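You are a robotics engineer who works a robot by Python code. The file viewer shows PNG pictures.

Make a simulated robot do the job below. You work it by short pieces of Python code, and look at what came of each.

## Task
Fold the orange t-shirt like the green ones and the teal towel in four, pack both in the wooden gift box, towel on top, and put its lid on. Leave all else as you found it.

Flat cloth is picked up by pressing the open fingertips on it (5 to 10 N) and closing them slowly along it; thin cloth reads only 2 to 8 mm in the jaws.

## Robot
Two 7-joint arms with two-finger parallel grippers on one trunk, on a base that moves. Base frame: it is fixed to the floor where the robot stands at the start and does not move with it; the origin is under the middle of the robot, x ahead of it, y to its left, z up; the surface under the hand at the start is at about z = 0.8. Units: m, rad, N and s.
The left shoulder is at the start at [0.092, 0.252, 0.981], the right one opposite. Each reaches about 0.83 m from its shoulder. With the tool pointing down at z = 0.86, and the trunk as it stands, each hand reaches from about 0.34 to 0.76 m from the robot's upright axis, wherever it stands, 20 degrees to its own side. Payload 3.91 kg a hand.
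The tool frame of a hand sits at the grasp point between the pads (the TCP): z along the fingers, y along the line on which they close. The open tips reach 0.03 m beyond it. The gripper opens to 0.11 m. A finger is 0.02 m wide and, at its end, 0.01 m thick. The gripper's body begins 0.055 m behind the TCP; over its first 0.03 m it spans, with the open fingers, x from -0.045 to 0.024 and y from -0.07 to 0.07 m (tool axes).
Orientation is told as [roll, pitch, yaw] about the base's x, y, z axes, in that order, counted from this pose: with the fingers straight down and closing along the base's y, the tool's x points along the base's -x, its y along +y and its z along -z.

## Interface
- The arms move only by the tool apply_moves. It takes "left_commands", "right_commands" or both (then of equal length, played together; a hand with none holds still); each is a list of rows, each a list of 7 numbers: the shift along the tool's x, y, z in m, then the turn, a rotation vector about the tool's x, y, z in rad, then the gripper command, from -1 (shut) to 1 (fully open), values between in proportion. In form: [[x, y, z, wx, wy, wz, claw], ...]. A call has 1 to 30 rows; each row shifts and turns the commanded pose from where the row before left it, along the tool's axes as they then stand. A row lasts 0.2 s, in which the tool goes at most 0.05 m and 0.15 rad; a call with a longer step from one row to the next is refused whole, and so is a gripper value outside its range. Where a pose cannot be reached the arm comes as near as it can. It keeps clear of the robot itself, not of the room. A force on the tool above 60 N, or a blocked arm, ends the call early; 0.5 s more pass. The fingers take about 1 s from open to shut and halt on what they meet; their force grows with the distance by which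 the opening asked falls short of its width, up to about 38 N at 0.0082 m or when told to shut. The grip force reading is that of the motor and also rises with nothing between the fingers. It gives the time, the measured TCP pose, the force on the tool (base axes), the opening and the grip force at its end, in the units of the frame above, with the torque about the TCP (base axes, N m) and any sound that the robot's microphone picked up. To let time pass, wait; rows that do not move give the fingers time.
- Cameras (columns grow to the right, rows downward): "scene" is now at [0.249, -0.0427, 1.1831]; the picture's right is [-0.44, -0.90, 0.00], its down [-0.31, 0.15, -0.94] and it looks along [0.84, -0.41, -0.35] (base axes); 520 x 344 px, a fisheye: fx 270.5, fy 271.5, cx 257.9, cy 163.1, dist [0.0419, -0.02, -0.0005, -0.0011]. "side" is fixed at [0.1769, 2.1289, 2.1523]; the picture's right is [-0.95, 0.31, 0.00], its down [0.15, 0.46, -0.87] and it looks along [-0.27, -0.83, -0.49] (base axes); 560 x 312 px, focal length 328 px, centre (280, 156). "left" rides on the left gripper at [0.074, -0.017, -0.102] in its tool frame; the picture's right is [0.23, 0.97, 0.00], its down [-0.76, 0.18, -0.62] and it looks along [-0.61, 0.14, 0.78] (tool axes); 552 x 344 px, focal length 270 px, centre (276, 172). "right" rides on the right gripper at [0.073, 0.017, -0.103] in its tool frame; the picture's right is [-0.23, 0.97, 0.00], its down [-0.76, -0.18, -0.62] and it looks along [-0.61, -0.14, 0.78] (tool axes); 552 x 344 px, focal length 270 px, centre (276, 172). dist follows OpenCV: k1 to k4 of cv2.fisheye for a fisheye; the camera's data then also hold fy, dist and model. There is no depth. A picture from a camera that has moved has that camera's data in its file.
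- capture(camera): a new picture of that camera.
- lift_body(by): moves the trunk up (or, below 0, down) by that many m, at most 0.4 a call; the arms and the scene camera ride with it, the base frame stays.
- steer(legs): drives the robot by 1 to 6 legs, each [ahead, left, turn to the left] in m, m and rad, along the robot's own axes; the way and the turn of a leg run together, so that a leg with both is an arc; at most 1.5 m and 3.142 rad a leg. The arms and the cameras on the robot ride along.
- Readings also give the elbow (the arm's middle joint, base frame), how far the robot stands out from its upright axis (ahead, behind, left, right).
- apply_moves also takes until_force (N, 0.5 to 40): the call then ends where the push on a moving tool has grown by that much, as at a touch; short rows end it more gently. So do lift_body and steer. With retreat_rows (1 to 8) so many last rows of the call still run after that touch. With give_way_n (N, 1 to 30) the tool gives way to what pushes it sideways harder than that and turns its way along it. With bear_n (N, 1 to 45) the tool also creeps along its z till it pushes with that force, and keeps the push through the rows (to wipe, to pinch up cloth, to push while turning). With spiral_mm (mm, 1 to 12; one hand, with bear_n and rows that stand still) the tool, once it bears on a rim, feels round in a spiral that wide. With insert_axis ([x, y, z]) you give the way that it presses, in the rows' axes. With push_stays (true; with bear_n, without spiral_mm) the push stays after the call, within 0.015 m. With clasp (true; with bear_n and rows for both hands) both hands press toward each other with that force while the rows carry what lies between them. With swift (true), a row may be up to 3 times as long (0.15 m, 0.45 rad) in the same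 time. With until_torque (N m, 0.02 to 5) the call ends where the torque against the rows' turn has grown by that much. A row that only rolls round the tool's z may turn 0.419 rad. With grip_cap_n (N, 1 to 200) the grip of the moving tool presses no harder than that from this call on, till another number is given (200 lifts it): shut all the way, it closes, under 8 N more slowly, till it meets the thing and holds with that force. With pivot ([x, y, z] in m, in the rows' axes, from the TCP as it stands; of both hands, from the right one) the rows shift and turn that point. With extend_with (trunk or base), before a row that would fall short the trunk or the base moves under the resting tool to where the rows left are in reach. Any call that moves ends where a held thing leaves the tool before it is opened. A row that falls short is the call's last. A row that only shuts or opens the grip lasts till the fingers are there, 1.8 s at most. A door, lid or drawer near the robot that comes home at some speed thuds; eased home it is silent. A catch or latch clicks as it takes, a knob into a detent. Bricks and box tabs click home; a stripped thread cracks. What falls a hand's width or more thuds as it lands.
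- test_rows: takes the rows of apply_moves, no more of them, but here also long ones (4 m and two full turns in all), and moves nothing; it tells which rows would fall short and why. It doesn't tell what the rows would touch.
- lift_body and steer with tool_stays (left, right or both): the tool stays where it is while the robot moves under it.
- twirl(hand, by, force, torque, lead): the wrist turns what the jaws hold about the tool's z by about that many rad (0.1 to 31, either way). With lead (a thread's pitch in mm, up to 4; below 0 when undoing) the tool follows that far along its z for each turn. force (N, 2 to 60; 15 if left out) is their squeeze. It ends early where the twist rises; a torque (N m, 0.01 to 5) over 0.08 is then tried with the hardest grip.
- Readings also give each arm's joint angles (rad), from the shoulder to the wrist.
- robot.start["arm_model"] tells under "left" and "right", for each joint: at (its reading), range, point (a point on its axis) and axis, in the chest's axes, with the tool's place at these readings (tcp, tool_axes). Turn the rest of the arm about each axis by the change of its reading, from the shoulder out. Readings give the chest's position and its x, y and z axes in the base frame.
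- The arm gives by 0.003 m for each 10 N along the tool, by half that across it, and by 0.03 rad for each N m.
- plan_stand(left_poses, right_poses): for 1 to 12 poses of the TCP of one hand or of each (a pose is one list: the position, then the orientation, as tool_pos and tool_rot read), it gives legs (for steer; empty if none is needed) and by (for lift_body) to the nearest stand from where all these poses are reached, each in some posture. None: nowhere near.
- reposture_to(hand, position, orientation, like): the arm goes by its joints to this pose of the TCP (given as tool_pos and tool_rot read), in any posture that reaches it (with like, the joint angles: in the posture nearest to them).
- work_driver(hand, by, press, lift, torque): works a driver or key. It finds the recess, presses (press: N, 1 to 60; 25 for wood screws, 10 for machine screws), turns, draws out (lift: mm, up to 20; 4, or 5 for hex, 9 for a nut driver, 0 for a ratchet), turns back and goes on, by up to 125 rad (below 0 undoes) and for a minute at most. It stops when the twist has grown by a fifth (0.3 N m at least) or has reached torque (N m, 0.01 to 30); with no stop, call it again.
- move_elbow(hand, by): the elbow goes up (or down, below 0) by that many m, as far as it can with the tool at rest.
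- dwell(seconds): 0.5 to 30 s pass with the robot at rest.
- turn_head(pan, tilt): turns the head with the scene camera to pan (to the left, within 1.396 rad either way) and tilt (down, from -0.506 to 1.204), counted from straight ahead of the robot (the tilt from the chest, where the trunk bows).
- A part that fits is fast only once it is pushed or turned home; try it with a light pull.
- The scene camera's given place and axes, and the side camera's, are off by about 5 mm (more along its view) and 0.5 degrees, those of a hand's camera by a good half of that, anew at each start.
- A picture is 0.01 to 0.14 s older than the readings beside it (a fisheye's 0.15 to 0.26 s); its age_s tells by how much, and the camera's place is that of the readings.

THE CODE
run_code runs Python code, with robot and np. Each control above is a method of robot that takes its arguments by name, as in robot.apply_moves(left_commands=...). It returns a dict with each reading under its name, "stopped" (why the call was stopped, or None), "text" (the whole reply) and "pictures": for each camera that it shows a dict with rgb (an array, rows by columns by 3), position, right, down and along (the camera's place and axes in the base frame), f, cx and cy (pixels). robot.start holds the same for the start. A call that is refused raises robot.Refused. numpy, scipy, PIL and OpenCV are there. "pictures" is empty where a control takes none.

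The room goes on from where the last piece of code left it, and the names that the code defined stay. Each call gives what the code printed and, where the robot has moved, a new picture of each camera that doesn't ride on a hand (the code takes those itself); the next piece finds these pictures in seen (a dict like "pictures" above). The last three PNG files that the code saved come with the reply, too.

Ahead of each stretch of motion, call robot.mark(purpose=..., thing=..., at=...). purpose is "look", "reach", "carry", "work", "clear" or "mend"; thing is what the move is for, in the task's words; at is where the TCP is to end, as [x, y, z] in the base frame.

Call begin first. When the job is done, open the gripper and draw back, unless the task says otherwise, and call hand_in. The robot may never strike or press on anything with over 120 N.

Request:
begin()

```text
The code runs in /workdir/runs/start0.
time_s: 0.0
left_tool_pos: [0.3601, 0.3198, 1.017]
left_tool_rot: [0.0, -0.004, 0.004]
left_wrist_force: [0.0, 0.0, 0.0]
left_moment: [0.0, 0.0, 0.0]
left_finger_gap: 0.1099
left_grip_force: 0.0
left_joint angles: [0.586, 2.15, 0.574, 2.152, -0.824, 1.607, -2.349]
left_elbow: [0.128, 0.522, 1.1749]
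right_tool_pos: [0.3844, -0.4922, 1.0394]
right_tool_rot: [-0.002, -0.005, -0.002]
right_wrist_force: [0.0, 0.0, 0.0]
right_moment: [0.0, 0.0, 0.0]
right_finger_gap: 0.1099
right_grip_force: 0.1
right_joint angles: [0.852, 2.192, 0.026, 1.77, 2.22, -1.679, 0.18]
right_elbow: [0.081, -0.522, 1.1771]
trunk travel left (down, up): [-0.239, 0.275]
robot x, y, heading: [-0.0002, -0.0018, 0.001]
stands out: [0.43, 0.32, 0.6, 0.6]
chest position: [0.0757, -0.0001, 0.9925]
chest axes: [[0.8009, 0.0, -0.5988], [0.0, 1.0, 0.0], [0.5988, 0.0, 0.8009]]
head pan, tilt: [-0.457, 0.353]
at 0 s; pictures: scene, side
```

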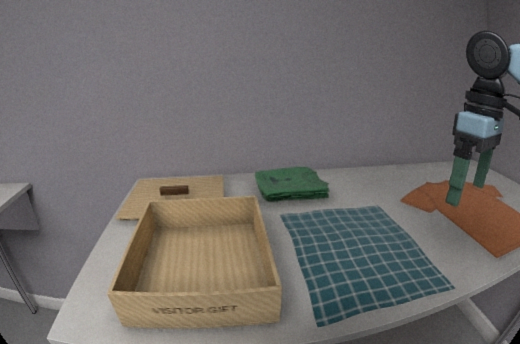

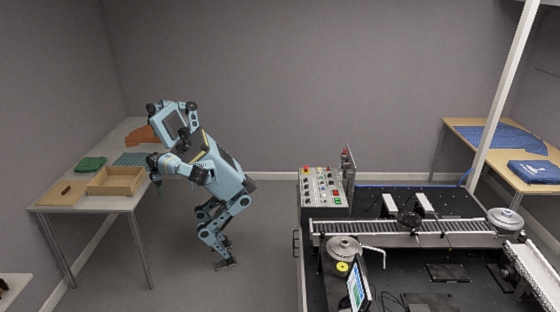

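```python
from PIL import Image
import cv2, json
print(robot.start.keys())
for k,v in robot.start.items():
    if k not in('pictures','text'): print(k, v)
P={}
for c in ['scene','side','left','right']:
    r=robot.capture(camera=c)
    p=r['pictures'][c]; P[c]=p
    print(c,{k:v for k,v in p.items() if k!='rgb'})
def save(p,name,s=2):
    im=Image.fromarray(p['rgb'] if isinstance(p,dict) else p); im=im.resize((int(im.width*s),int(im.height*s)),Image.LANCZOS); im.save(name)
save(P['scene'],'scene.png',3); save(P['left'],'left.png'); save(P['right'],'right.png')
```

```text
dict_keys(['stopped', 'text', 'time_s', 'left_tool_pos', 'left_tool_rot', 'left_wrist_force', 'left_moment', 'left_finger_gap', 'left_grip_force', 'left_joint angles', 'left_elbow', 'right_tool_pos', 'right_tool_rot', 'right_wrist_force', 'right_moment', 'right_finger_gap', 'right_grip_force', 'right_joint angles', 'right_elbow', 'trunk travel left (down, up)', 'robot x, y, heading', 'stands out', 'chest position', 'chest axes', 'head pan, tilt', 'pictures', 'arm_model'])
stopped None
time_s 0.0
left_tool_pos [0.3601, 0.3198, 1.017]
left_tool_rot [0.0, -0.004, 0.004]
left_wrist_force [0.0, 0.0, 0.0]
left_moment [0.0, 0.0, 0.0]
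left_finger_gap 0.1099
left_grip_force 0.0
left_joint angles [0.586, 2.15, 0.574, 2.152, -0.824, 1.607, -2.349]
left_elbow [0.128, 0.522, 1.1749]
right_tool_pos [0.3844, -0.4922, 1.0394]
right_tool_rot [-0.002, -0.005, -0.002]
right_wrist_force [0.0, 0.0, 0.0]
right_moment [0.0, 0.0, 0.0]
right_finger_gap 0.1099
right_grip_force 0.1
right_joint angles [0.852, 2.192, 0.026, 1.77, 2.22, -1.679, 0.18]
right_elbow [0.081, -0.522, 1.1771]
trunk travel left (down, up) [-0.239, 0.275]
robot x, y, heading [-0.0002, -0.0018, 0.001]
stands out [0.43, 0.32, 0.6, 0.6]
chest position [0.0757, -0.0001, 0.9925]
chest axes [[0.8009, 0.0, -0.5988], [0.0, 1.0, 0.0], [0.5988, 0.0, 0.8009]]
head pan, tilt [-0.457, 0.353]
arm_model {'left': {'at': [0.58556, 2.1499, 0.57474, 2.15286, -0.82432, 1.6078, -2.34904], 'range': [[-1.15192, 2.96706], [-0.40143, 2.56563], [-2.56563, 2.56563], [0.03491, 2.51327], [-2.86234, 2.86234], [-2.00713, 2.00713], [-3.00197, 3.00197]], 'point': [[0.02, 0.182, 0.0], [0.02, 0.252, 0.0], [-0.0102, 0.3356, 0.0455], [-0.0672, 0.5216, 0.1771], [-0.0143, 0.468, 0.247], [0.0986, 0.32, 0.3418], [0.1317, 0.32, 0.2978]], 'axis': [[0.0, -1.0, 0.0], [0.8334, 0.0, 0.5527], [0.3025, -0.8369, -0.4561], [0.8413, 0.4594, -0.2849], [-0.5405, 0.7086, -0.4535], [0.5666, 0.7051, 0.4264], [-0.6015, 0.0002, 0.7989]], 'slides': [False, False, False, False, False, False, False], 'tcp': [0.2129, 0.3199, 0.19], 'tool_axes': [[-0.7989, -0.0043, -0.6015], [-0.0033, 1.0, -0.0027], [0.6015, -0.0002, -0.7989]]}, 'right': {'at': [0.8512, 2.19161, 0.02688, 1.76976, 2.22093, -1.67866, 0.17959], 'range': [[-1.15192, 2.96706], [-0.40143, 2.56563], [-2.56563, 2.56563], [0.03491, 2.51327], [-2.86234, 2.86234], [-2.00713, 2.00713], [-3.00197, 3.00197]], 'point': [[0.02, -0.182, 0.0], [0.02, -0.252, 0.0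], [-0.0237, -0.3332, 0.0383], [-0.1063, -0.5222, 0.1506], [-0.045, -0.5287, 0.2328], [0.1047, -0.4919, 0.3738], [0.1378, -0.492, 0.33]], 'axis': [[0.0, -1.0, 0.0], [-0.6591, 0.0, -0.752], [-0.4375, -0.8134, 0.3834], [-0.6292, 0.5815, 0.5157], [0.7162, 0.1761, 0.6753], [0.1406, -0.9842, 0.1076], [0.6025, -0.0012, -0.7981]], 'slides': [False, False, False, False, False, False, False], 'tcp': [0.2191, -0.4922, 0.2222], 'tool_axes': [[-0.7981, 0.0017, -0.6025], [0.0021, 1.0, 0.0001], [0.6025, -0.0012, -0.7981]]}}
scene {'position': array([ 0.249 , -0.0427,  1.1831]), 'right': array([-0.4422, -0.8969,  0.    ]), 'down': array([-0.3104,  0.153 , -0.9382]), 'along': array([ 0.8415, -0.4149, -0.3461]), 'f': 270.5, 'cx': 257.9, 'cy': 163.1, 'fy': 271.5, 'dist': array([ 0.0419, -0.02  , -0.0005, -0.0011]), 'model': 'fisheye', 'age_s': 0.225}
side {'position': array([0.1769, 2.1289, 2.1523]), 'right': array([-0.9512,  0.3086,  0.    ]), 'down': array([ 0.1502,  0.4631, -0.8735]), 'along': array([-0.2695, -0.8308, -0.4869]), 'f': 328.0, 'cx': 280.0, 'cy': 156.0, 'age_s': 0.068}
left {'position': array([0.287 , 0.3032, 1.1196]), 'right': array([-2.304e-01,  9.731e-01, -8.000e-04]), 'down': array([0.7592, 0.1803, 0.6253]), 'along': array([ 0.6086,  0.1435, -0.7804]), 'f': 269.7, 'cx': 276.0, 'cy': 172.0, 'age_s': 0.087}
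right {'position': array([ 0.3099, -0.4741,  1.1403]), 'right': array([ 2.297e-01,  9.733e-01, -1.000e-04]), 'down': array([ 0.7584, -0.1789,  0.6267]), 'along': array([ 0.61  , -0.144 , -0.7793]), 'f': 269.7, 'cx': 276.0, 'cy': 172.0, 'age_s': 0.092}
at 0 s; pictures: scene.png, left.png, right.png
```

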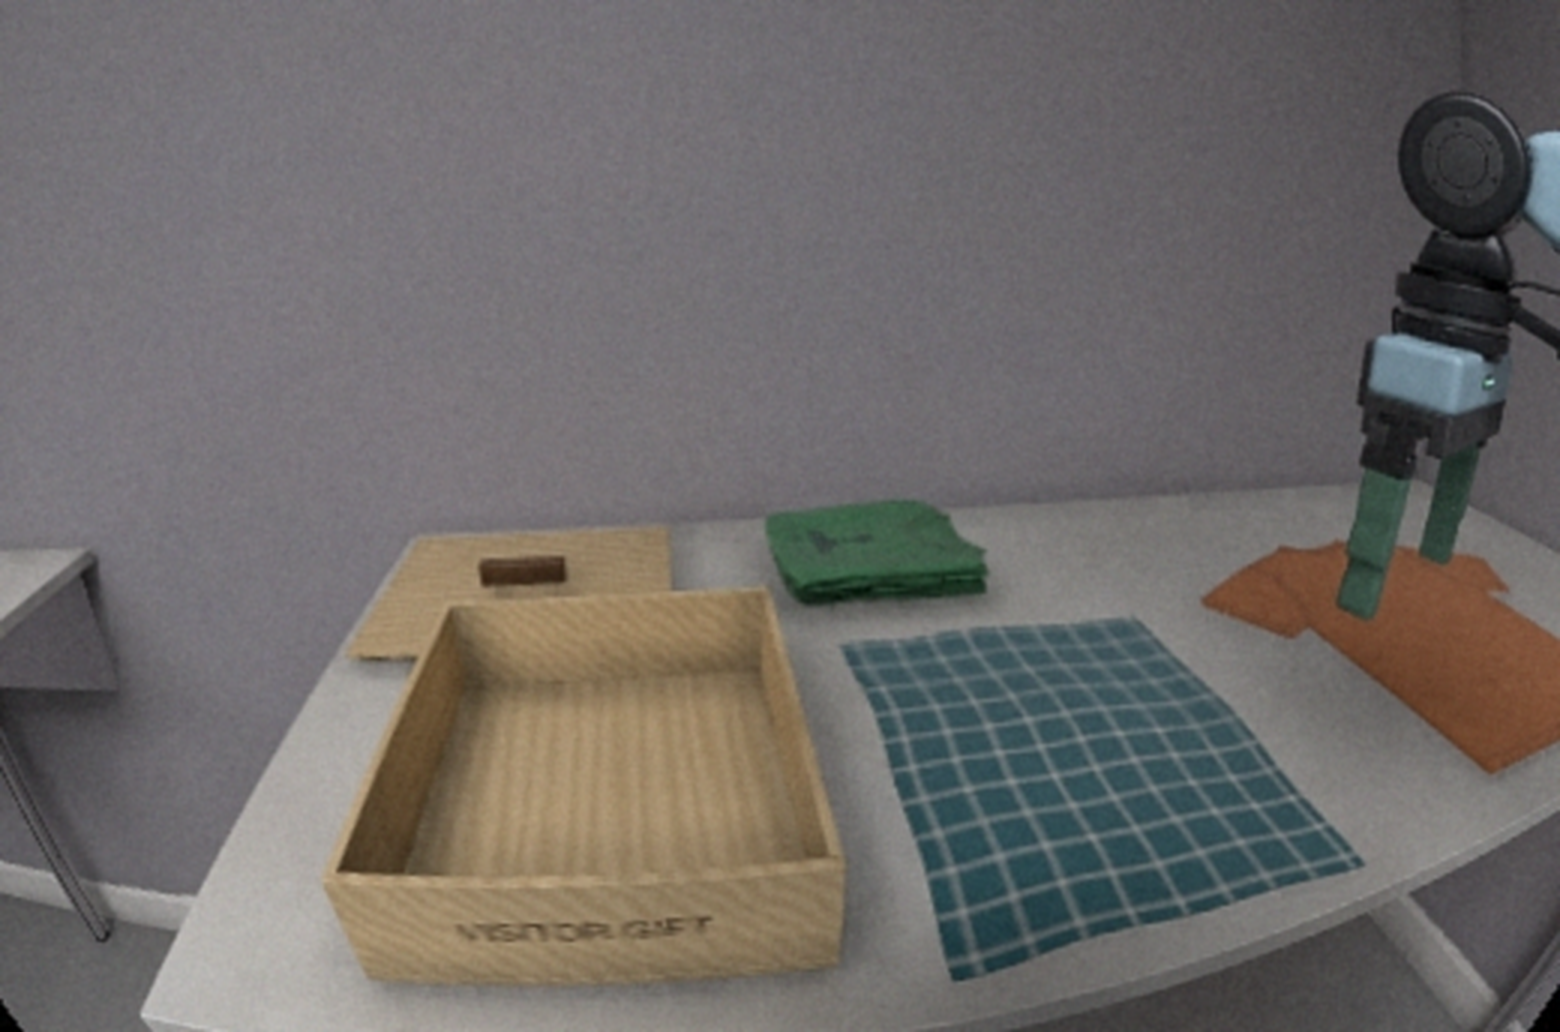

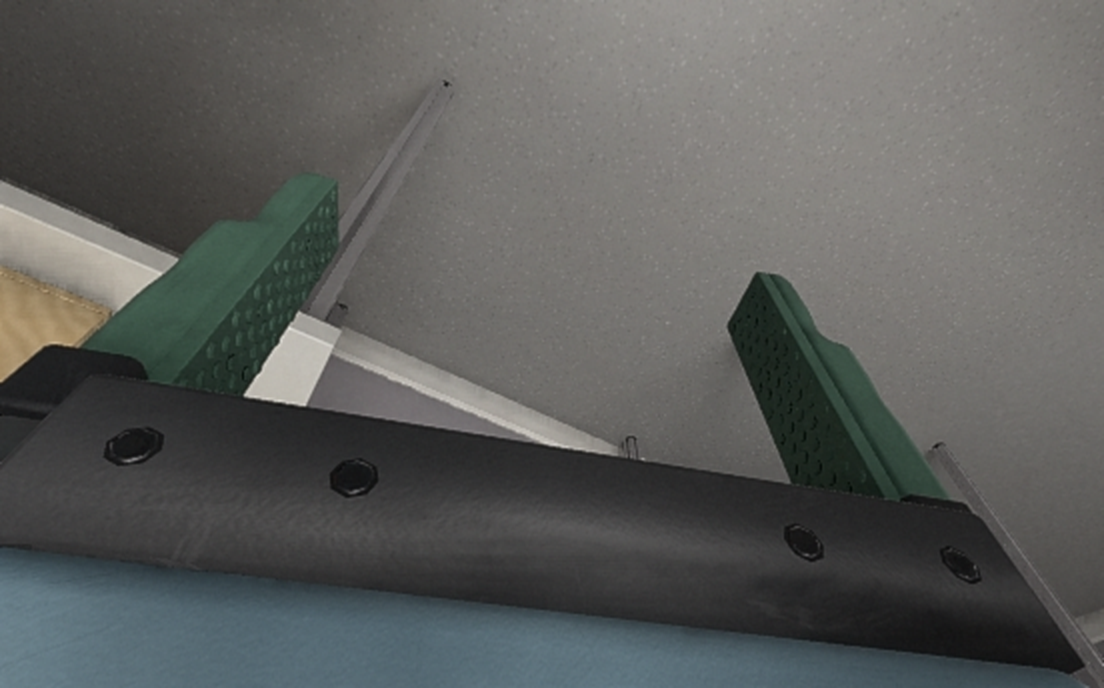

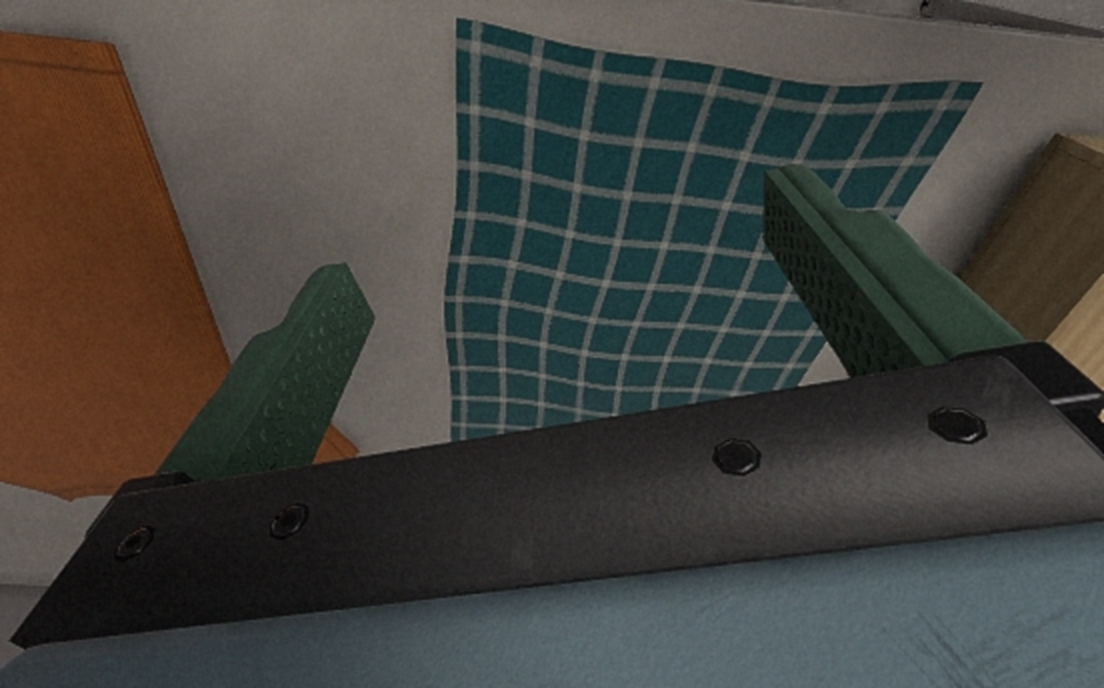

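```python
def ray(p,u,v):
    if p.get('model')=='fisheye':
        x=(u-p['cx'])/p['f']; y=(v-p['cy'])/p['fy']; td=np.hypot(x,y); th=td; k=p['dist']
        for _ in range(20):
            th=td/(1+k[0]*th**2+k[1]*th**4+k[2]*th**6+k[3]*th**8)
        s=np.sin(th)/td if td>1e-9 else 1
        d=np.array([x*s,y*s,np.cos(th)])
    else:
        d=np.array([(u-p['cx'])/p['f'],(v-p['cy'])/p['f'],1.0])
    w=d[0]*np.array(p['right'])+d[1]*np.array(p['down'])+d[2]*np.array(p['along'])
    return w/np.linalg.norm(w)
def onz(p,u,v,z):
    d=ray(p,u,v); o=np.array(p['position']); return o+d*(z-o[2])/d[2]
def proj(p,X):
    X=np.asarray(X,float)-np.array(p['position'])
    x=X@np.array(p['right']); y=X@np.array(p['down']); z=X@np.array(p['along'])
    if p.get('model')=='fisheye':
        r=np.hypot(x,y)+1e-12; th=np.arctan2(r,z); k=p['dist']
        td=th*(1+k[0]*th**2+k[1]*th**4+k[2]*th**6+k[3]*th**8)
        return np.stack([p['cx']+p['f']*td*x/r,p['cy']+p['fy']*td*y/r],-1)
    z=np.where(z>1e-3,z,np.nan)
    return np.stack([p['cx']+p['f']*x/z,p['cy']+p['f']*y/z],-1)
def tri(*obs):
    A=np.zeros((3,3)); b=np.zeros(3); L=[]
    for p,u,v in obs:
        d=ray(p,u,v); M=np.eye(3)-np.outer(d,d); A+=M; b+=M@np.array(p['position']); L.append((M,np.array(p['position'])))
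    X=np.linalg.solve(A,b); return X,[round(float(np.linalg.norm(M@(X-o))),4) for M,o in L]
def ortho(p,z,xr,yr,res=0.001,grid=0.05,name=None,gain=1.0,pts=None):
    # picture: up = +x, left = +y
    xs=np.arange(xr[1],xr[0],-res); ys=np.arange(yr[1],yr[0],-res)
    X,Y=np.meshgrid(xs,ys,indexing='ij')
    uv=proj(p,np.stack([X,Y,np.full_like(X,z)],-1)); uv=np.nan_to_num(uv,nan=-100).astype(np.float32)
    im=cv2.remap(np.ascontiguousarray(p['rgb']),uv[...,0],uv[...,1],cv2.INTER_CUBIC)
    im=np.clip(im*gain,0,255).astype(np.uint8)
    if grid:
        ov=im.copy()
        for x in np.arange(np.ceil(xr[0]/grid)*grid,xr[1],grid):
            r=int(round((xr[1]-x)/res)); cv2.line(ov,(0,r),(im.shape[1],r),(255,255,0),1); cv2.putText(im,'%.2f'%x,(2,r-2),0,0.4,(255,255,255),1);cv2.putText(ov,'%.2f'%x,(2,r-2),0,0.4,(255,255,255),1)
        for y in np.arange(np.ceil(yr[0]/grid)*grid,yr[1],grid):
            c=int(round((yr[1]-y)/res)); cv2.line(ov,(c,0),(c,im.shape[0]),(255,255,0),1); cv2.putText(im,'%.2f'%y,(c+2,12),0,0.35,(255,255,255),1); cv2.putText(ov,'%.2f'%y,(c+2,12),0,0.35,(255,255,255),1)
        im=cv2.addWeighted(im,0.75,ov,0.25,0)
    if pts is not None:
        for q in pts: cv2.circle(im,(int(round((yr[1]-q[1])/res)),int(round((xr[1]-q[0])/res))),4,(255,0,255),1)
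    if name: Image.fromarray(im).save(name)
    return im
np.set_printoptions(precision=4,suppress=True)
S=P['scene'];R_=P['right']
print(tri((S,952/3-.33,980/3-.33),(R_,982/2-.25,82/2-.25)))
print(tri((S,1364/3-.33,864/3-.33),(R_,457/2-.25,17/2-.25)))
print(tri((S,1491/3-.33,772/3-.33),(R_,114/2-.25,43/2-.25)))
ortho(S,0.8,(0.2,1.1),(-1.3,0.3),0.00125,0.1,'o.png')
def crop(p,box,s,name,gain=1.0):
    im=Image.fromarray(np.clip(p['rgb']*gain,0,255).astype(np.uint8)).crop(box); im.resize((int(im.width*s),int(im.height*s)),Image.BICUBIC).save(name)
crop(S,(240,150,345,215),12,'g.png',1.6)
crop(P['side'],(20,100,200,230),7,'sd.png',1.3)
```

```text
(array([ 0.4456, -0.2483,  0.8009]), [0.0029, 0.0029])
(array([ 0.3446, -0.5341,  0.803 ]), [0.0031, 0.0031])
(array([ 0.3114, -0.7167,  0.8117]), [0.0018, 0.0018])
at 0 s; pictures: o.png, g.png, sd.png
```

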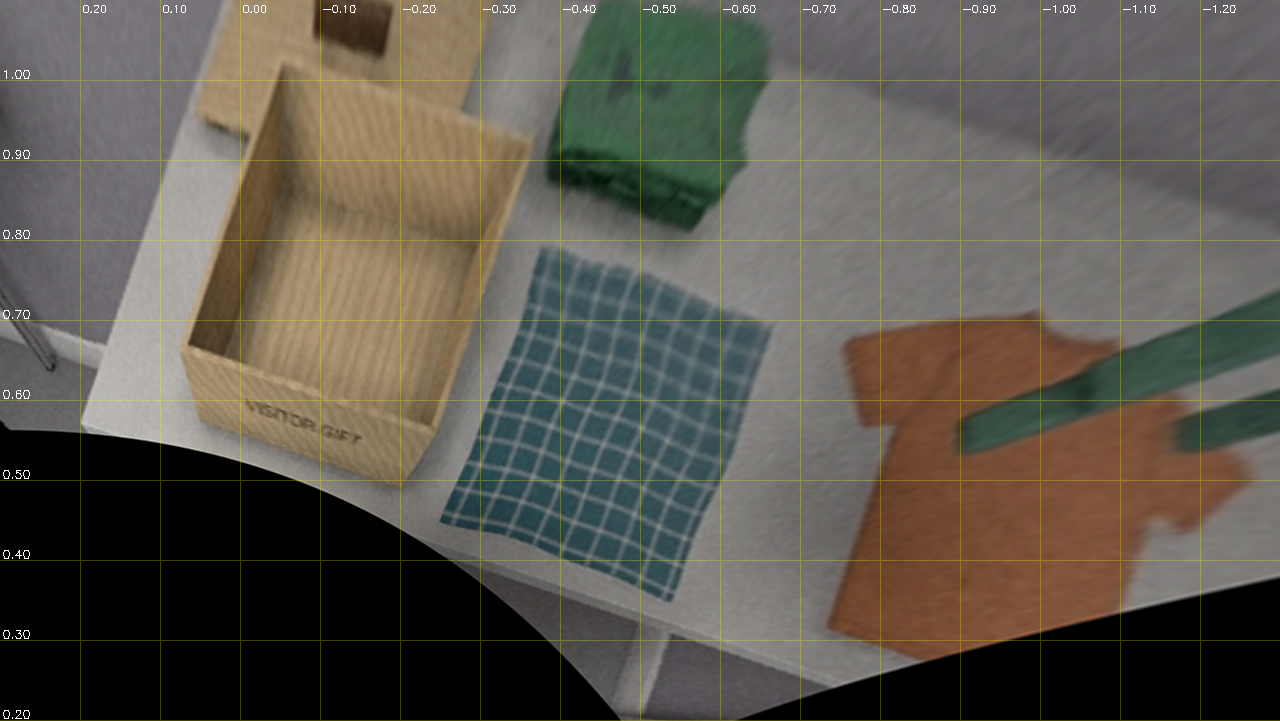

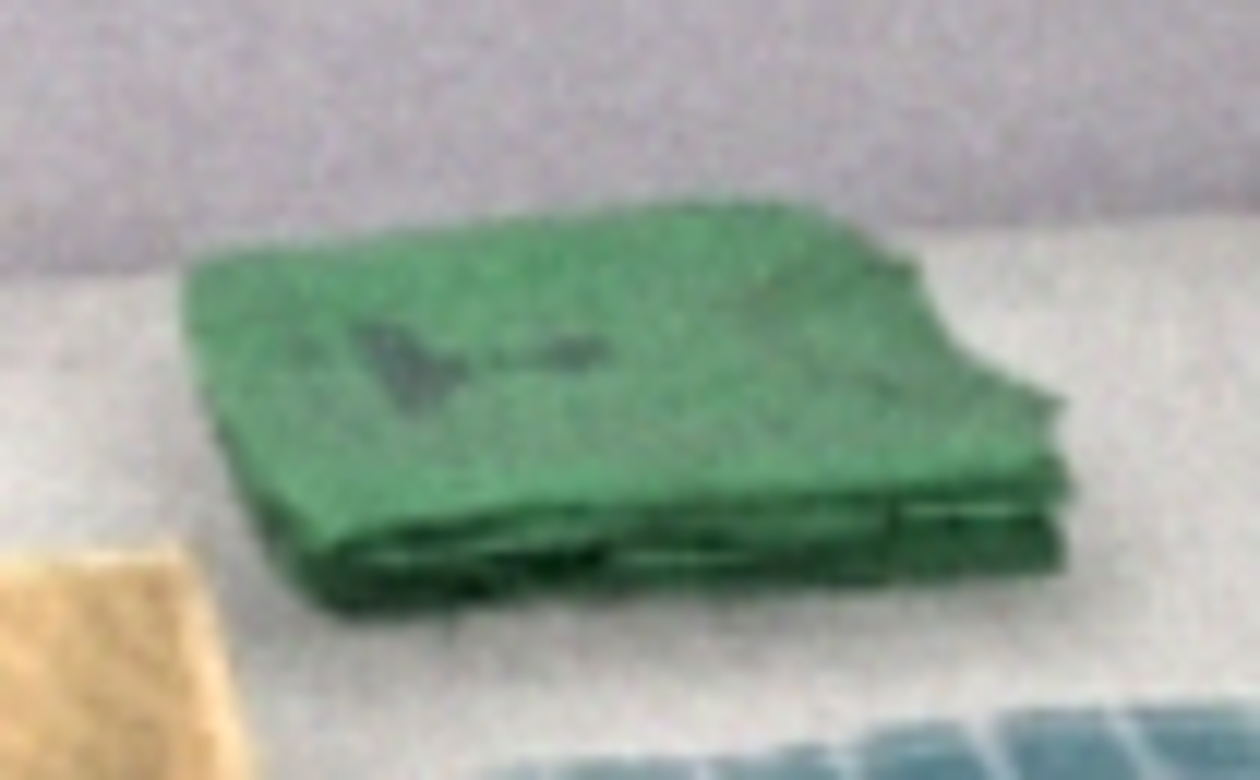

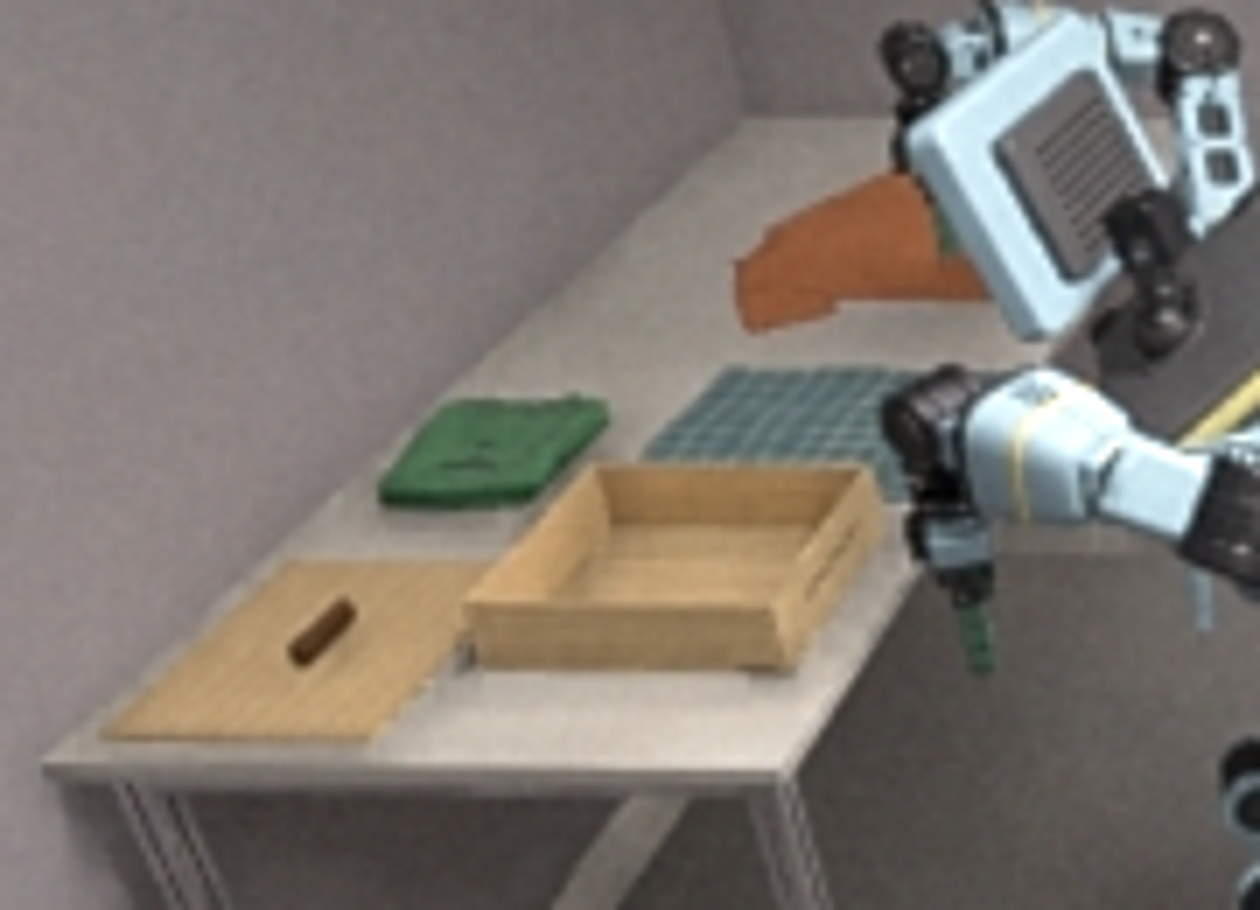

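```python
def avg(c,n=12):
    acc=None
    for i in range(n):
        p=robot.capture(camera=c)['pictures'][c]
        acc=p['rgb'].astype(float) if acc is None else acc+p['rgb']
    p=dict(p); p['rgb']=np.clip(acc/n+0.5,0,255).astype(np.uint8); return p
S0=avg('scene',16); D0=avg('side',16); R0=avg('right',4)
crop(S0,(245,155,340,210),14,'g.png',1.7)
crop(D0,(68,148,115,178),26,'sd.png',1.7)
for nm,(u,v) in dict(fl=(143,1017),bl=(414,538),br=(1468,484),f2=(1559,800)).items():
    print(nm,onz(S0,u/3-.33,v/3-.33,0.8))
print(robot.capture(camera='scene')['time_s'])
```

```text
fl [0.57   0.1969 0.8   ]
bl [ 1.2255 -0.025   0.8   ]
br [ 0.6506 -1.6514  0.8   ]
f2 [ 0.2448 -0.7543  0.8   ]
Traceback (most recent call last):
  File "code3", line 13, in <module>
    print(robot.capture(camera='scene')['time_s'])
          ~~~~~~~~~~~~~~~~~~~~~~~~~~~~~^^^^^^^^^^
KeyError: 'time_s'
at 0 s; pictures: g.png, sd.png
```

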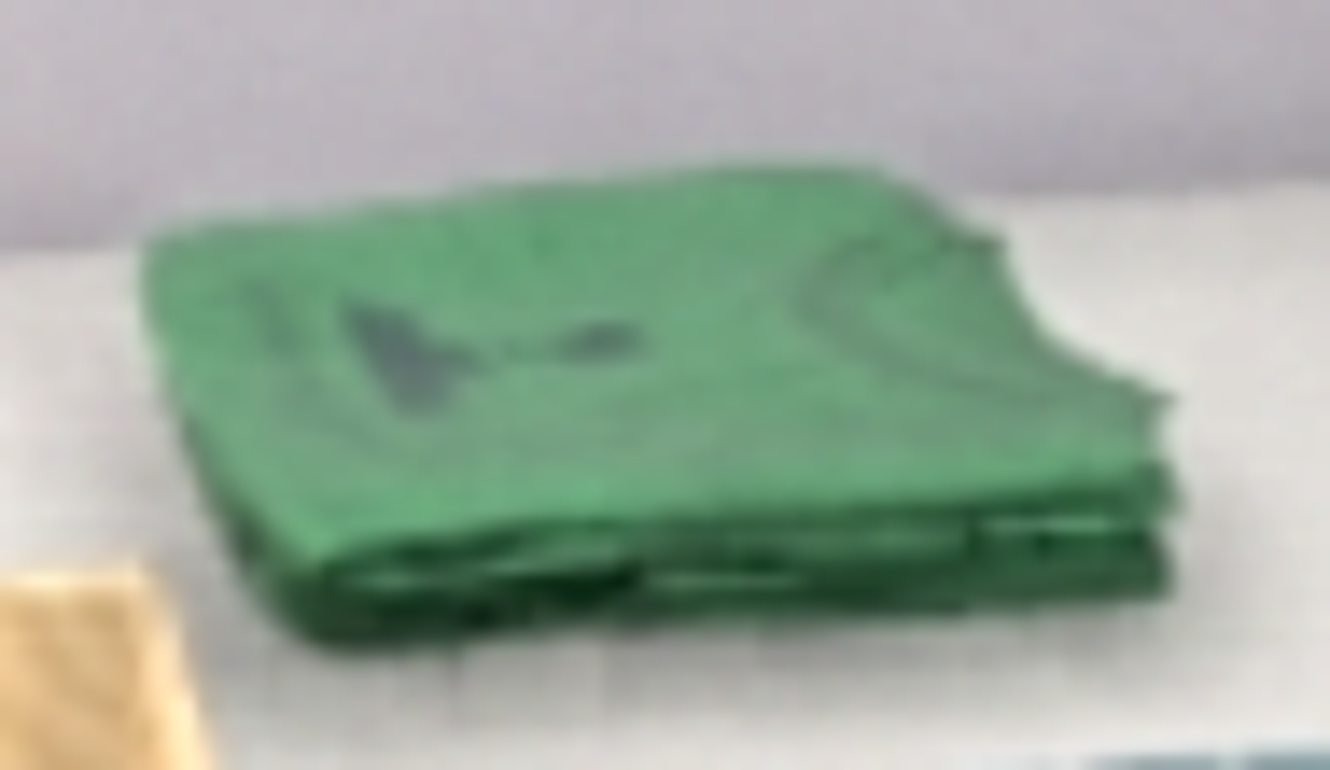

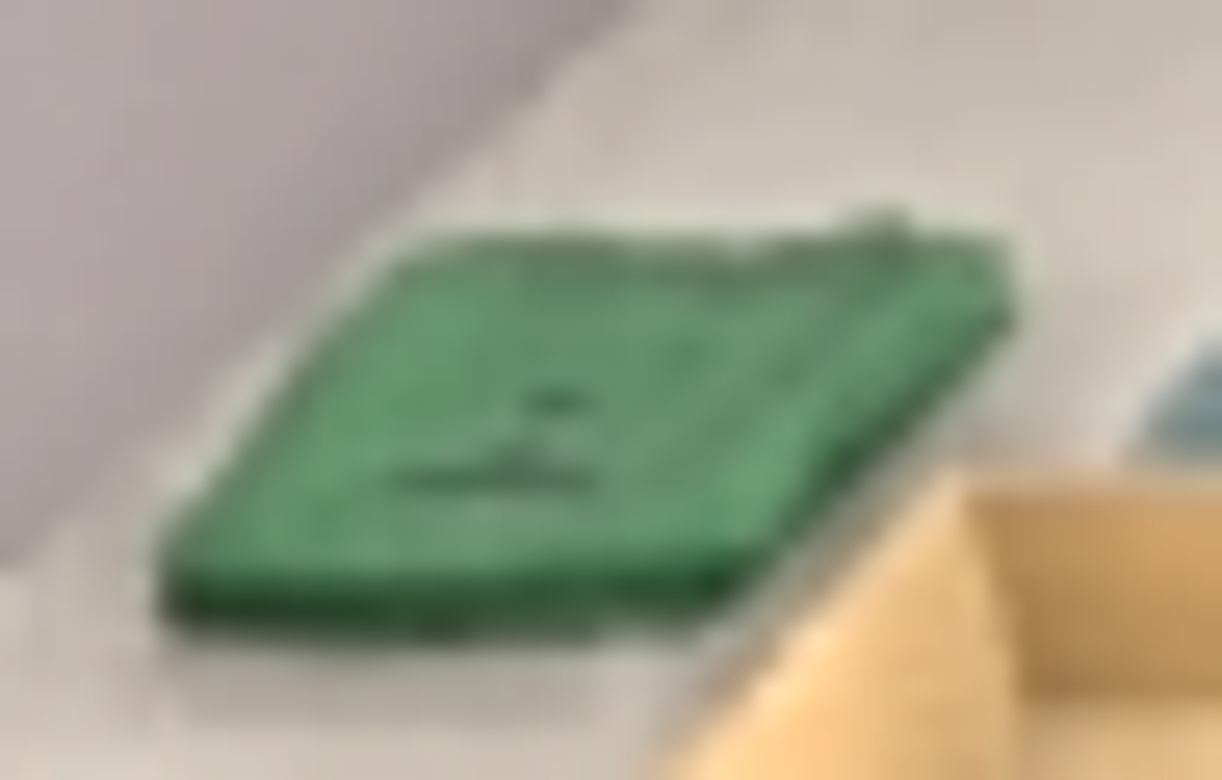

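```python
TH=-0.328
eu=np.array([np.cos(TH),np.sin(TH),0]); ew=np.array([-np.sin(TH),np.cos(TH),0]); ez=np.array([0,0,1.])
def T(X): X=np.asarray(X,float); return np.stack([X@eu,X@ew,X[...,2]],-1)
def B(u,w,z): return u*eu+w*ew+z*ez
def tcam(p):
    q=dict(p)
    for k in('position','right','down','along'): q[k]=T(p[k])
    return q
s=tcam(S0); d=tcam(D0)
print('floor/wall',onz(d,270,181,0),onz(d,290,181,0),'table far',onz(d,126.5,116.5,.8),onz(d,145,116.5,.8))
print('table corners',onz(d,26,209,.8),onz(d,133,210,.8))
print('wall corner',onz(s,1468/3,484/3,.8))
g=lambda u,v:(245+u/14-.5,155+v/14-.5); h=lambda u,v:(68+u/26-.5,148+v/26-.5)
print(tri((s,*g(305,570)),(d,*h(770,555))), tri((s,*g(145,238)),(d,*h(160,560))), tri((s,*g(1172,400)),(d,*h(885,208))),tri((s,*g(590,340)),(d,*h(555,400))))
ortho(s,0.832,(0.9,1.25),(-0.4,0.0),0.0005,0.05,'g.png',1.5)
ortho(s,0.80,(0.4,1.25),(-1.2,0.45),0.00125,0.1,'o.png',1.2)
crop(D0,(100,80,330,290),5,'sd.png',1.3)
```

```text
floor/wall [-0.3532 -1.1777  0.    ] [-0.5903 -1.1811  0.    ] table far [ 1.1868 -1.2056  0.8   ] [ 0.987  -1.2085  0.8   ]
table corners [1.1734 0.3851 0.8   ] [0.4668 0.3855 0.8   ]
wall corner [ 1.143  -1.3505  0.8   ]
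(array([ 0.9259, -0.0725,  0.8326]), [0.0009, 0.0009]) (array([ 1.1007, -0.0609,  0.8359]), [0.0005, 0.0005]) (array([ 0.9988, -0.2893,  0.8264]), [0.002, 0.002]) (array([ 1.0337, -0.1571,  0.8336]), [0.0008, 0.0008])
at 0 s; pictures: g.png, o.png, sd.png
```

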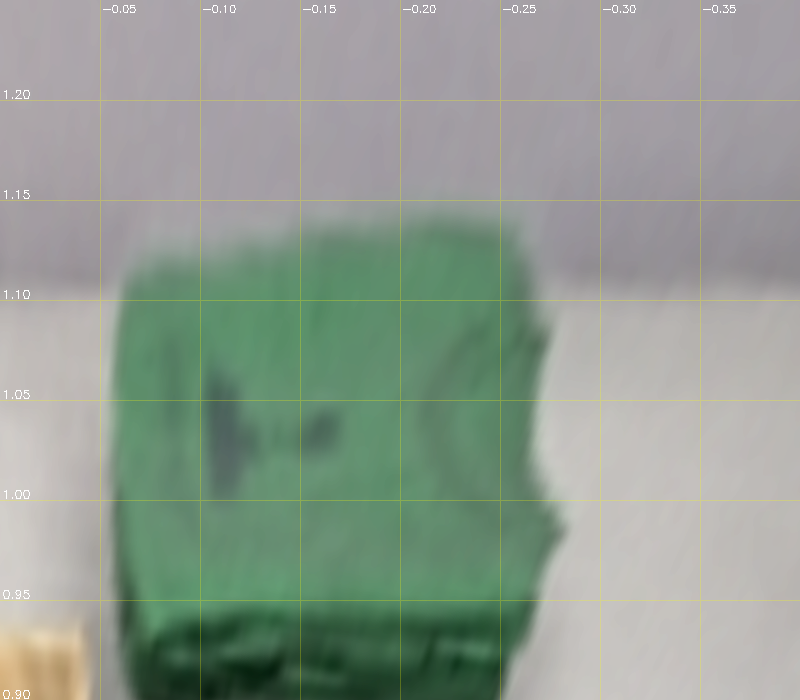

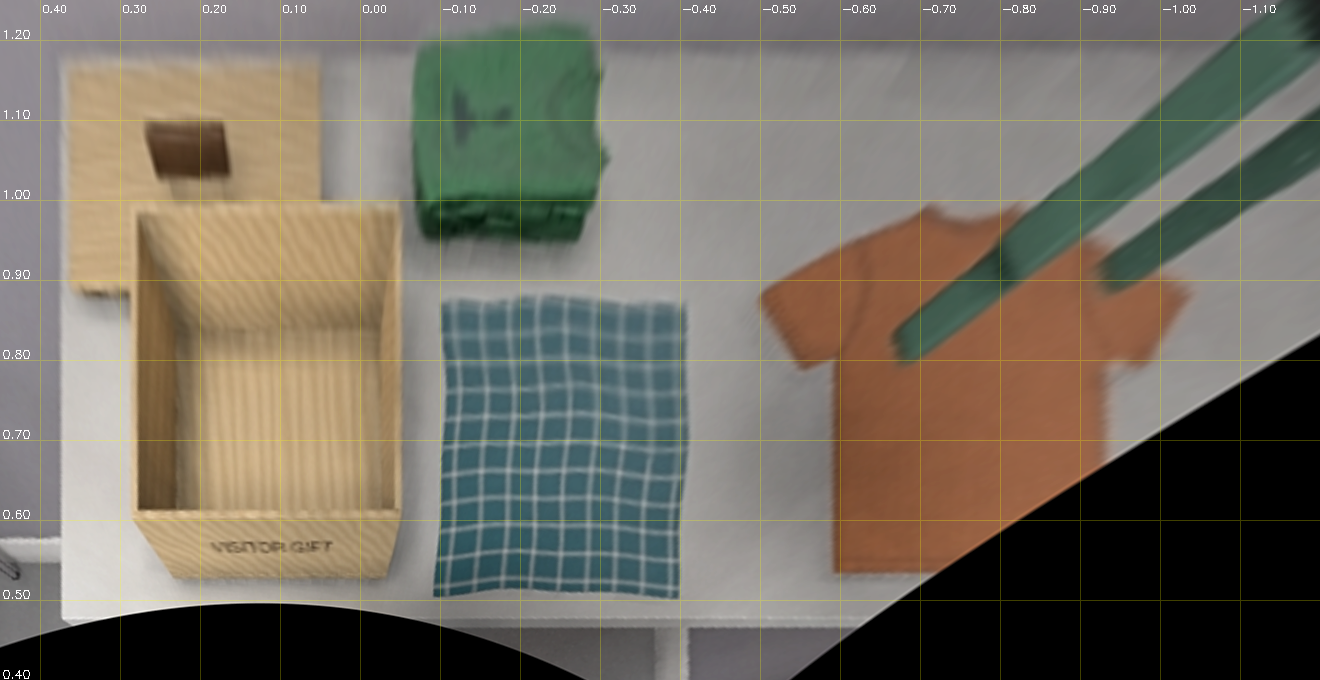

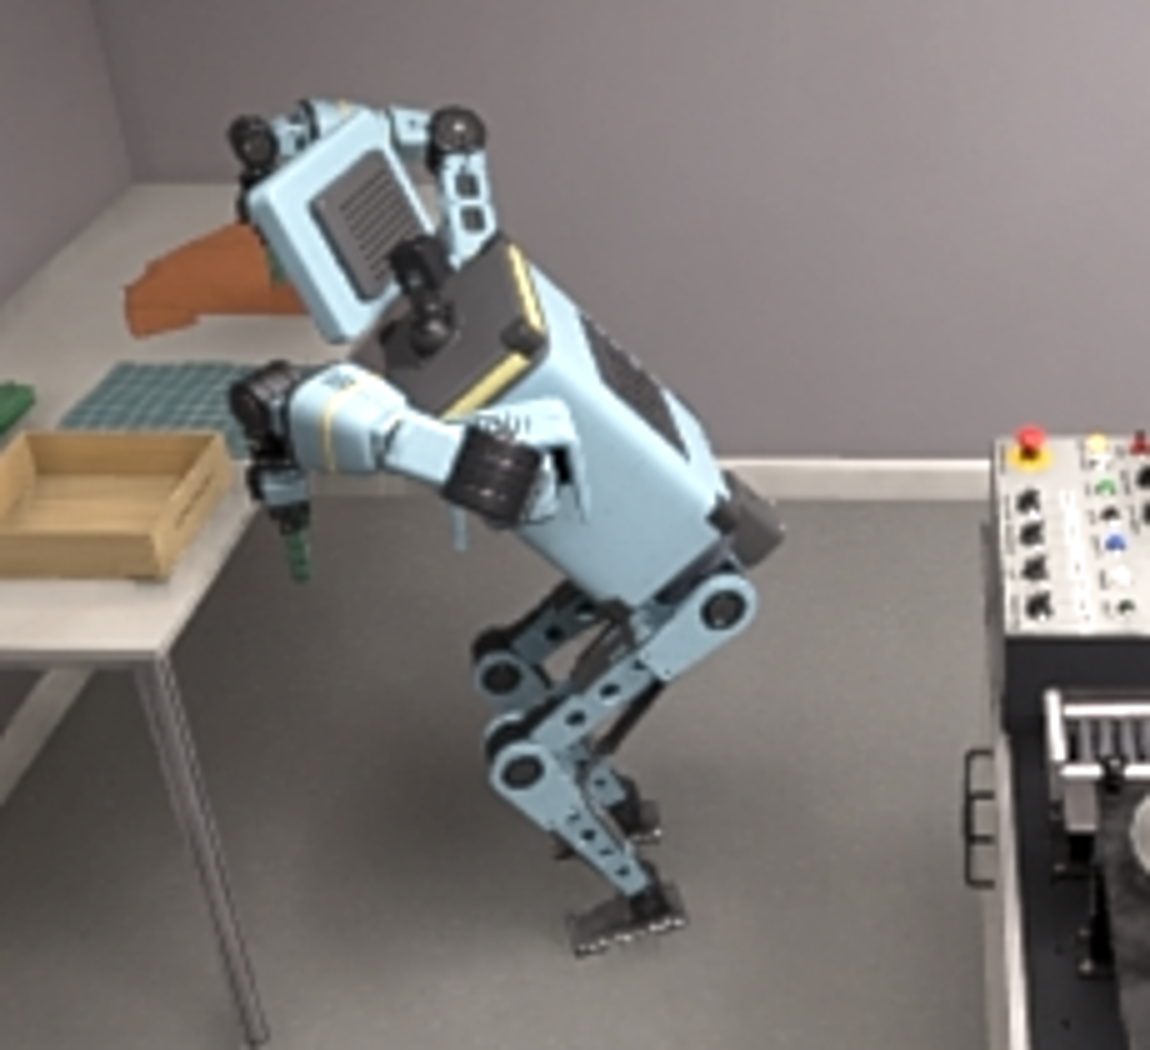

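```python
crop(D0,(110,100,190,185),12,'sd.png',1.4)
crop(S0,(380,120,520,270),7,'g.png',1.4)
print(d['position'],d['along'],d['right'])
```

```text
[-0.5184  2.0724  2.1523] [ 0.0125 -0.8733 -0.4869] [-0.9999 -0.0143  0.    ]
at 0 s; pictures: sd.png, g.png
```

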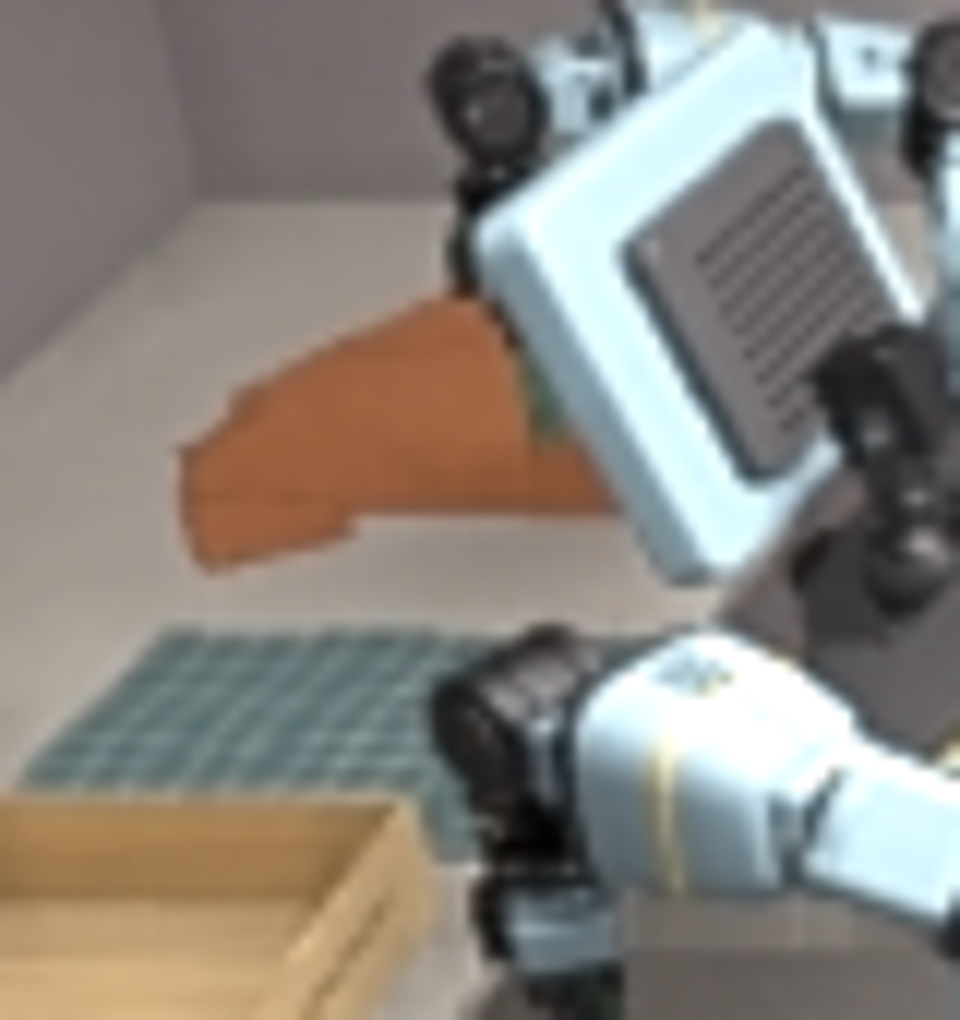

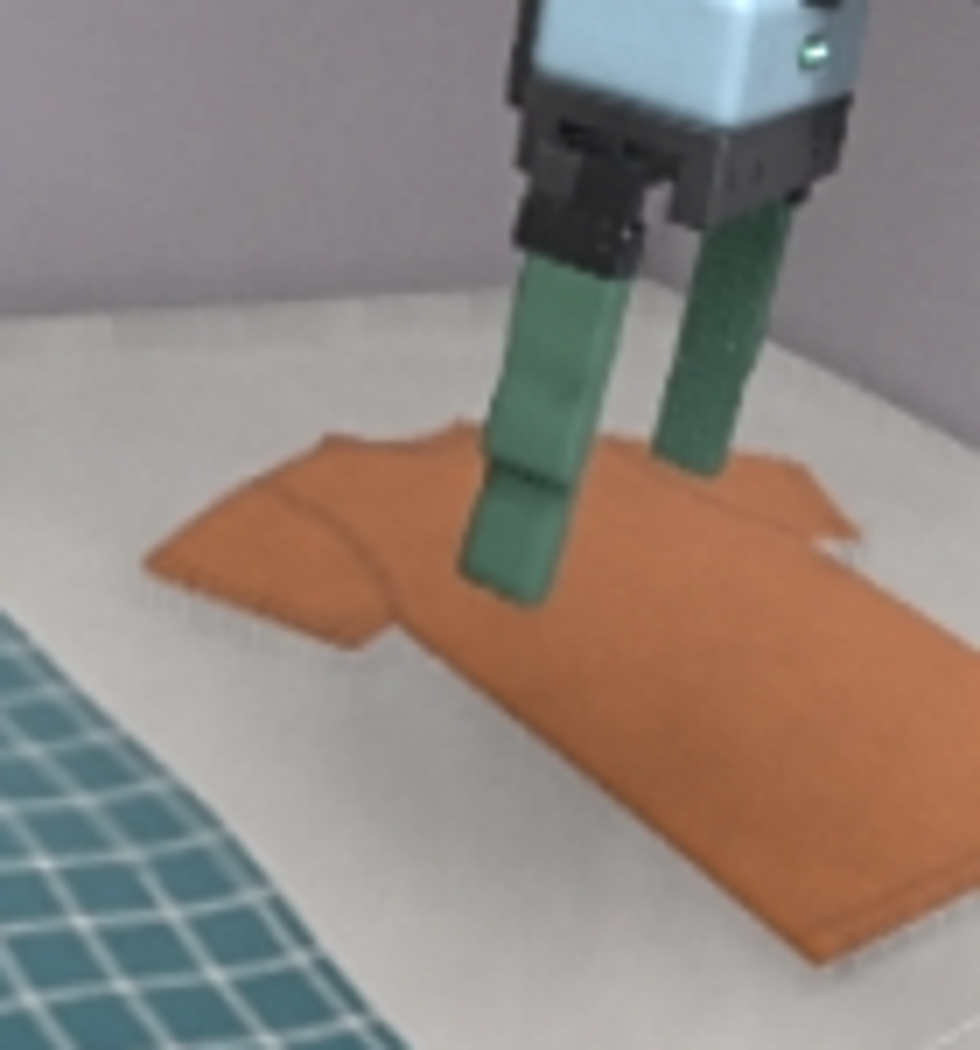

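```python
g=lambda u,v:(380+u/7-.5,120+v/7-.5); h=lambda u,v:(110+u/12-.5,100+v/12-.5)
for a,b in [((142,566),(205,574)),((325,432),(178,448)),((460,418),(232,400)),((808,462),(440,296))]:
    print(onz(s,*g(*a),.802),onz(d,*h(*b),.802),tri((s,*g(*a)),(d,*h(*b))))
print('wall side',onz(d,*h(202,200),.8),onz(d,*h(440,201),.8))
print('wall scene',onz(s,*g(650,281),.8),onz(s,*g(770,342),.8),onz(s,*g(975,447),.8))
print('back',onz(s,*g(10,320),.8),onz(s,*g(520,288),.8))
print('skirting',onz(d,100+900/5-.5,80+498/5-.5,0))
```

```text
[ 0.8782 -0.4963  0.802 ] [ 0.8802 -0.4881  0.802 ] (array([ 0.8903, -0.5065,  0.7935]), [0.0011, 0.0011])
[ 0.9921 -0.7069  0.802 ] [ 0.9918 -0.7003  0.802 ] (array([ 0.9982, -0.7124,  0.7976]), [0.0014, 0.0014])
[ 0.9912 -0.8169  0.802 ] [ 0.9864 -0.7893  0.802 ] (array([ 1.0067, -0.8316,  0.7888]), [0.0061, 0.0061])
[ 0.8791 -1.0392  0.802 ] [ 0.8959 -0.9992  0.802 ] (array([ 0.9514, -1.1429,  0.7524]), [0.0147, 0.0147])
wall side [ 1.1926 -1.215   0.8   ] [ 0.977  -1.2157  0.8   ]
wall scene [ 1.1837 -1.234   0.8   ] [ 1.0544 -1.2316  0.8   ] [ 0.8611 -1.2405  0.8   ]
back [ 1.1854 -0.6118  0.8   ] [ 1.1867 -1.0768  0.8   ]
skirting [-0.4652 -1.2204  0.    ]
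at 0 s; pictures: none, as the robot has not moved
```

```python
from scipy.spatial.transform import Rotation as Rot, Slerp
R0m=np.diag([-1.,1,-1]); RT=Rot.from_euler('z',TH).as_matrix()
ST=dict(robot.start)
def upd(r):
    for k,v in r.items():
        if k not in('pictures',): ST[k]=v
    return r
def cur(h):  # table frame pose
    return T(ST[h+'_tool_pos']), RT.T@Rot.from_euler('xyz',ST[h+'_tool_rot']).as_matrix()@R0m
def ori(yaw=0,lu=0,lw=0):
    # yaw deg about vertical; then lean: the hand's body leans toward +u by lu, toward +w by lw (deg)
    v=np.radians([-lw,lu,0.])
    return Rot.from_rotvec(v).as_matrix()@Rot.from_euler('z',np.radians(yaw)).as_matrix()@R0m
def claw(g): return float(np.clip(g/0.055-1,-1,1))
def rows_from(p,Rm,poses):
    out=[]
    for q,Q,g in poses:
        q=np.asarray(q,float)
        out.append([*map(float,Rm.T@(q-p)),*map(float,Rot.from_matrix(Rm.T@Q).as_rotvec()),claw(g)]); p,Rm=q,Q
    return out
def base_T():
    x,y,a=ST['robot x, y, heading']; q=T([x,y,0]); return q[0],q[1],a-TH
def as_if(stand,q,Q):
    # map a table pose for a robot at 'stand' to the same relative pose for the robot where it is now
    u,w,a=stand; u1,w1,a1=base_T(); M=Rot.from_euler('z',a1-a).as_matrix()
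    return M@(np.asarray(q,float)-[u,w,0])+[u1,w1,0], M@Q
def test(stand=None,**kw):
    a={}
    for h,ps in kw.items():
        ps=[((as_if(stand,q,Q) if stand else (q,Q))+(0.04,)) for q,Q,*_ in ps]
        a[h+'_commands']=rows_from(*cur(h),ps)
    r=robot.test_rows(**a); return r
stand=(0.2,-0.68,0)
r=test(stand,left=[((0.87,-0.52,0.9),ori()),((0.87,-0.52,0.83),ori()),((0.87,-0.67,0.97),ori()),((0.87,-0.82,0.85),ori(0,0,-20))],
 right=[((0.55,-0.61,0.9),ori()),((0.55,-0.61,0.83),ori()),((0.55,-0.67,0.89),ori()),((0.55,-0.73,0.85),ori(0,0,-20))])
print(r)
r=test(stand,right=[((0.87,-1.0,0.9),ori()),((0.87,-1.0,0.83),ori()),((0.87,-0.86,0.97),ori()),((0.87,-0.71,0.85),ori(0,0,30))],
 left=[((0.55,-0.91,0.9),ori()),((0.55,-0.91,0.83),ori()),((0.55,-0.86,0.89),ori()),((0.55,-0.8,0.85),ori(0,0,30))])
print(r['text'])
```

```text
{'stopped': None, 'text': 'left hand would fall short: row 1, 2, 3, 4 (row 1: joint 2 at its end (1 is at the shoulder); short by 0.091 m and 0.0 rad; no clear posture reaches the last pose from here; it does with the base 0.141 m ahead and -0.141 to the left; with extend_with the robot looks for a place from which the rows are in reach)\nright hand would fall short: row 1, 2, 3, 4 (row 1: joint 2 at its end (1 is at the shoulder); short by 0.175 m and 0.0 rad; another posture of the arm reaches the last pose; with extend_with the robot looks for a place from which the rows are in reach)', 'left hand would fall short': 'row 1, 2, 3, 4 (row 1: joint 2 at its end (1 is at the shoulder); short by 0.091 m and 0.0 rad; no clear posture reaches the last pose from here; it does with the base 0.141 m ahead and -0.141 to the left; with extend_with the robot looks for a place from which the rows are in reach)', 'right hand would fall short': 'row 1, 2, 3,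 4 (row 1: joint 2 at its end (1 is at the shoulder); short by 0.175 m and 0.0 rad; another posture of the arm reaches the last pose; with extend_with the robot looks for a place from which the rows are in reach)', 'pictures': {}}
left hand would fall short: row 1, 2, 3, 4 (row 1: joint 2 at its end (1 is at the shoulder); short by 0.341 m and 0.0 rad; another posture of the arm reaches the last pose; with extend_with the robot looks for a place from which the rows are in reach)
right hand would fall short: row 3, 4 (row 3: joint 2 at its end (1 is at the shoulder); short by 0.162 m and 0.0 rad; no clear posture reaches the last pose from here; it does with the base 0.1 m ahead and 0.0 to the left; it does with the tool turned by [0.367, -0.314, 0.192] rad about the base axes; with extend_with the robot looks for a place from which the rows are in reach)
at 0 s; pictures: scene, side
```

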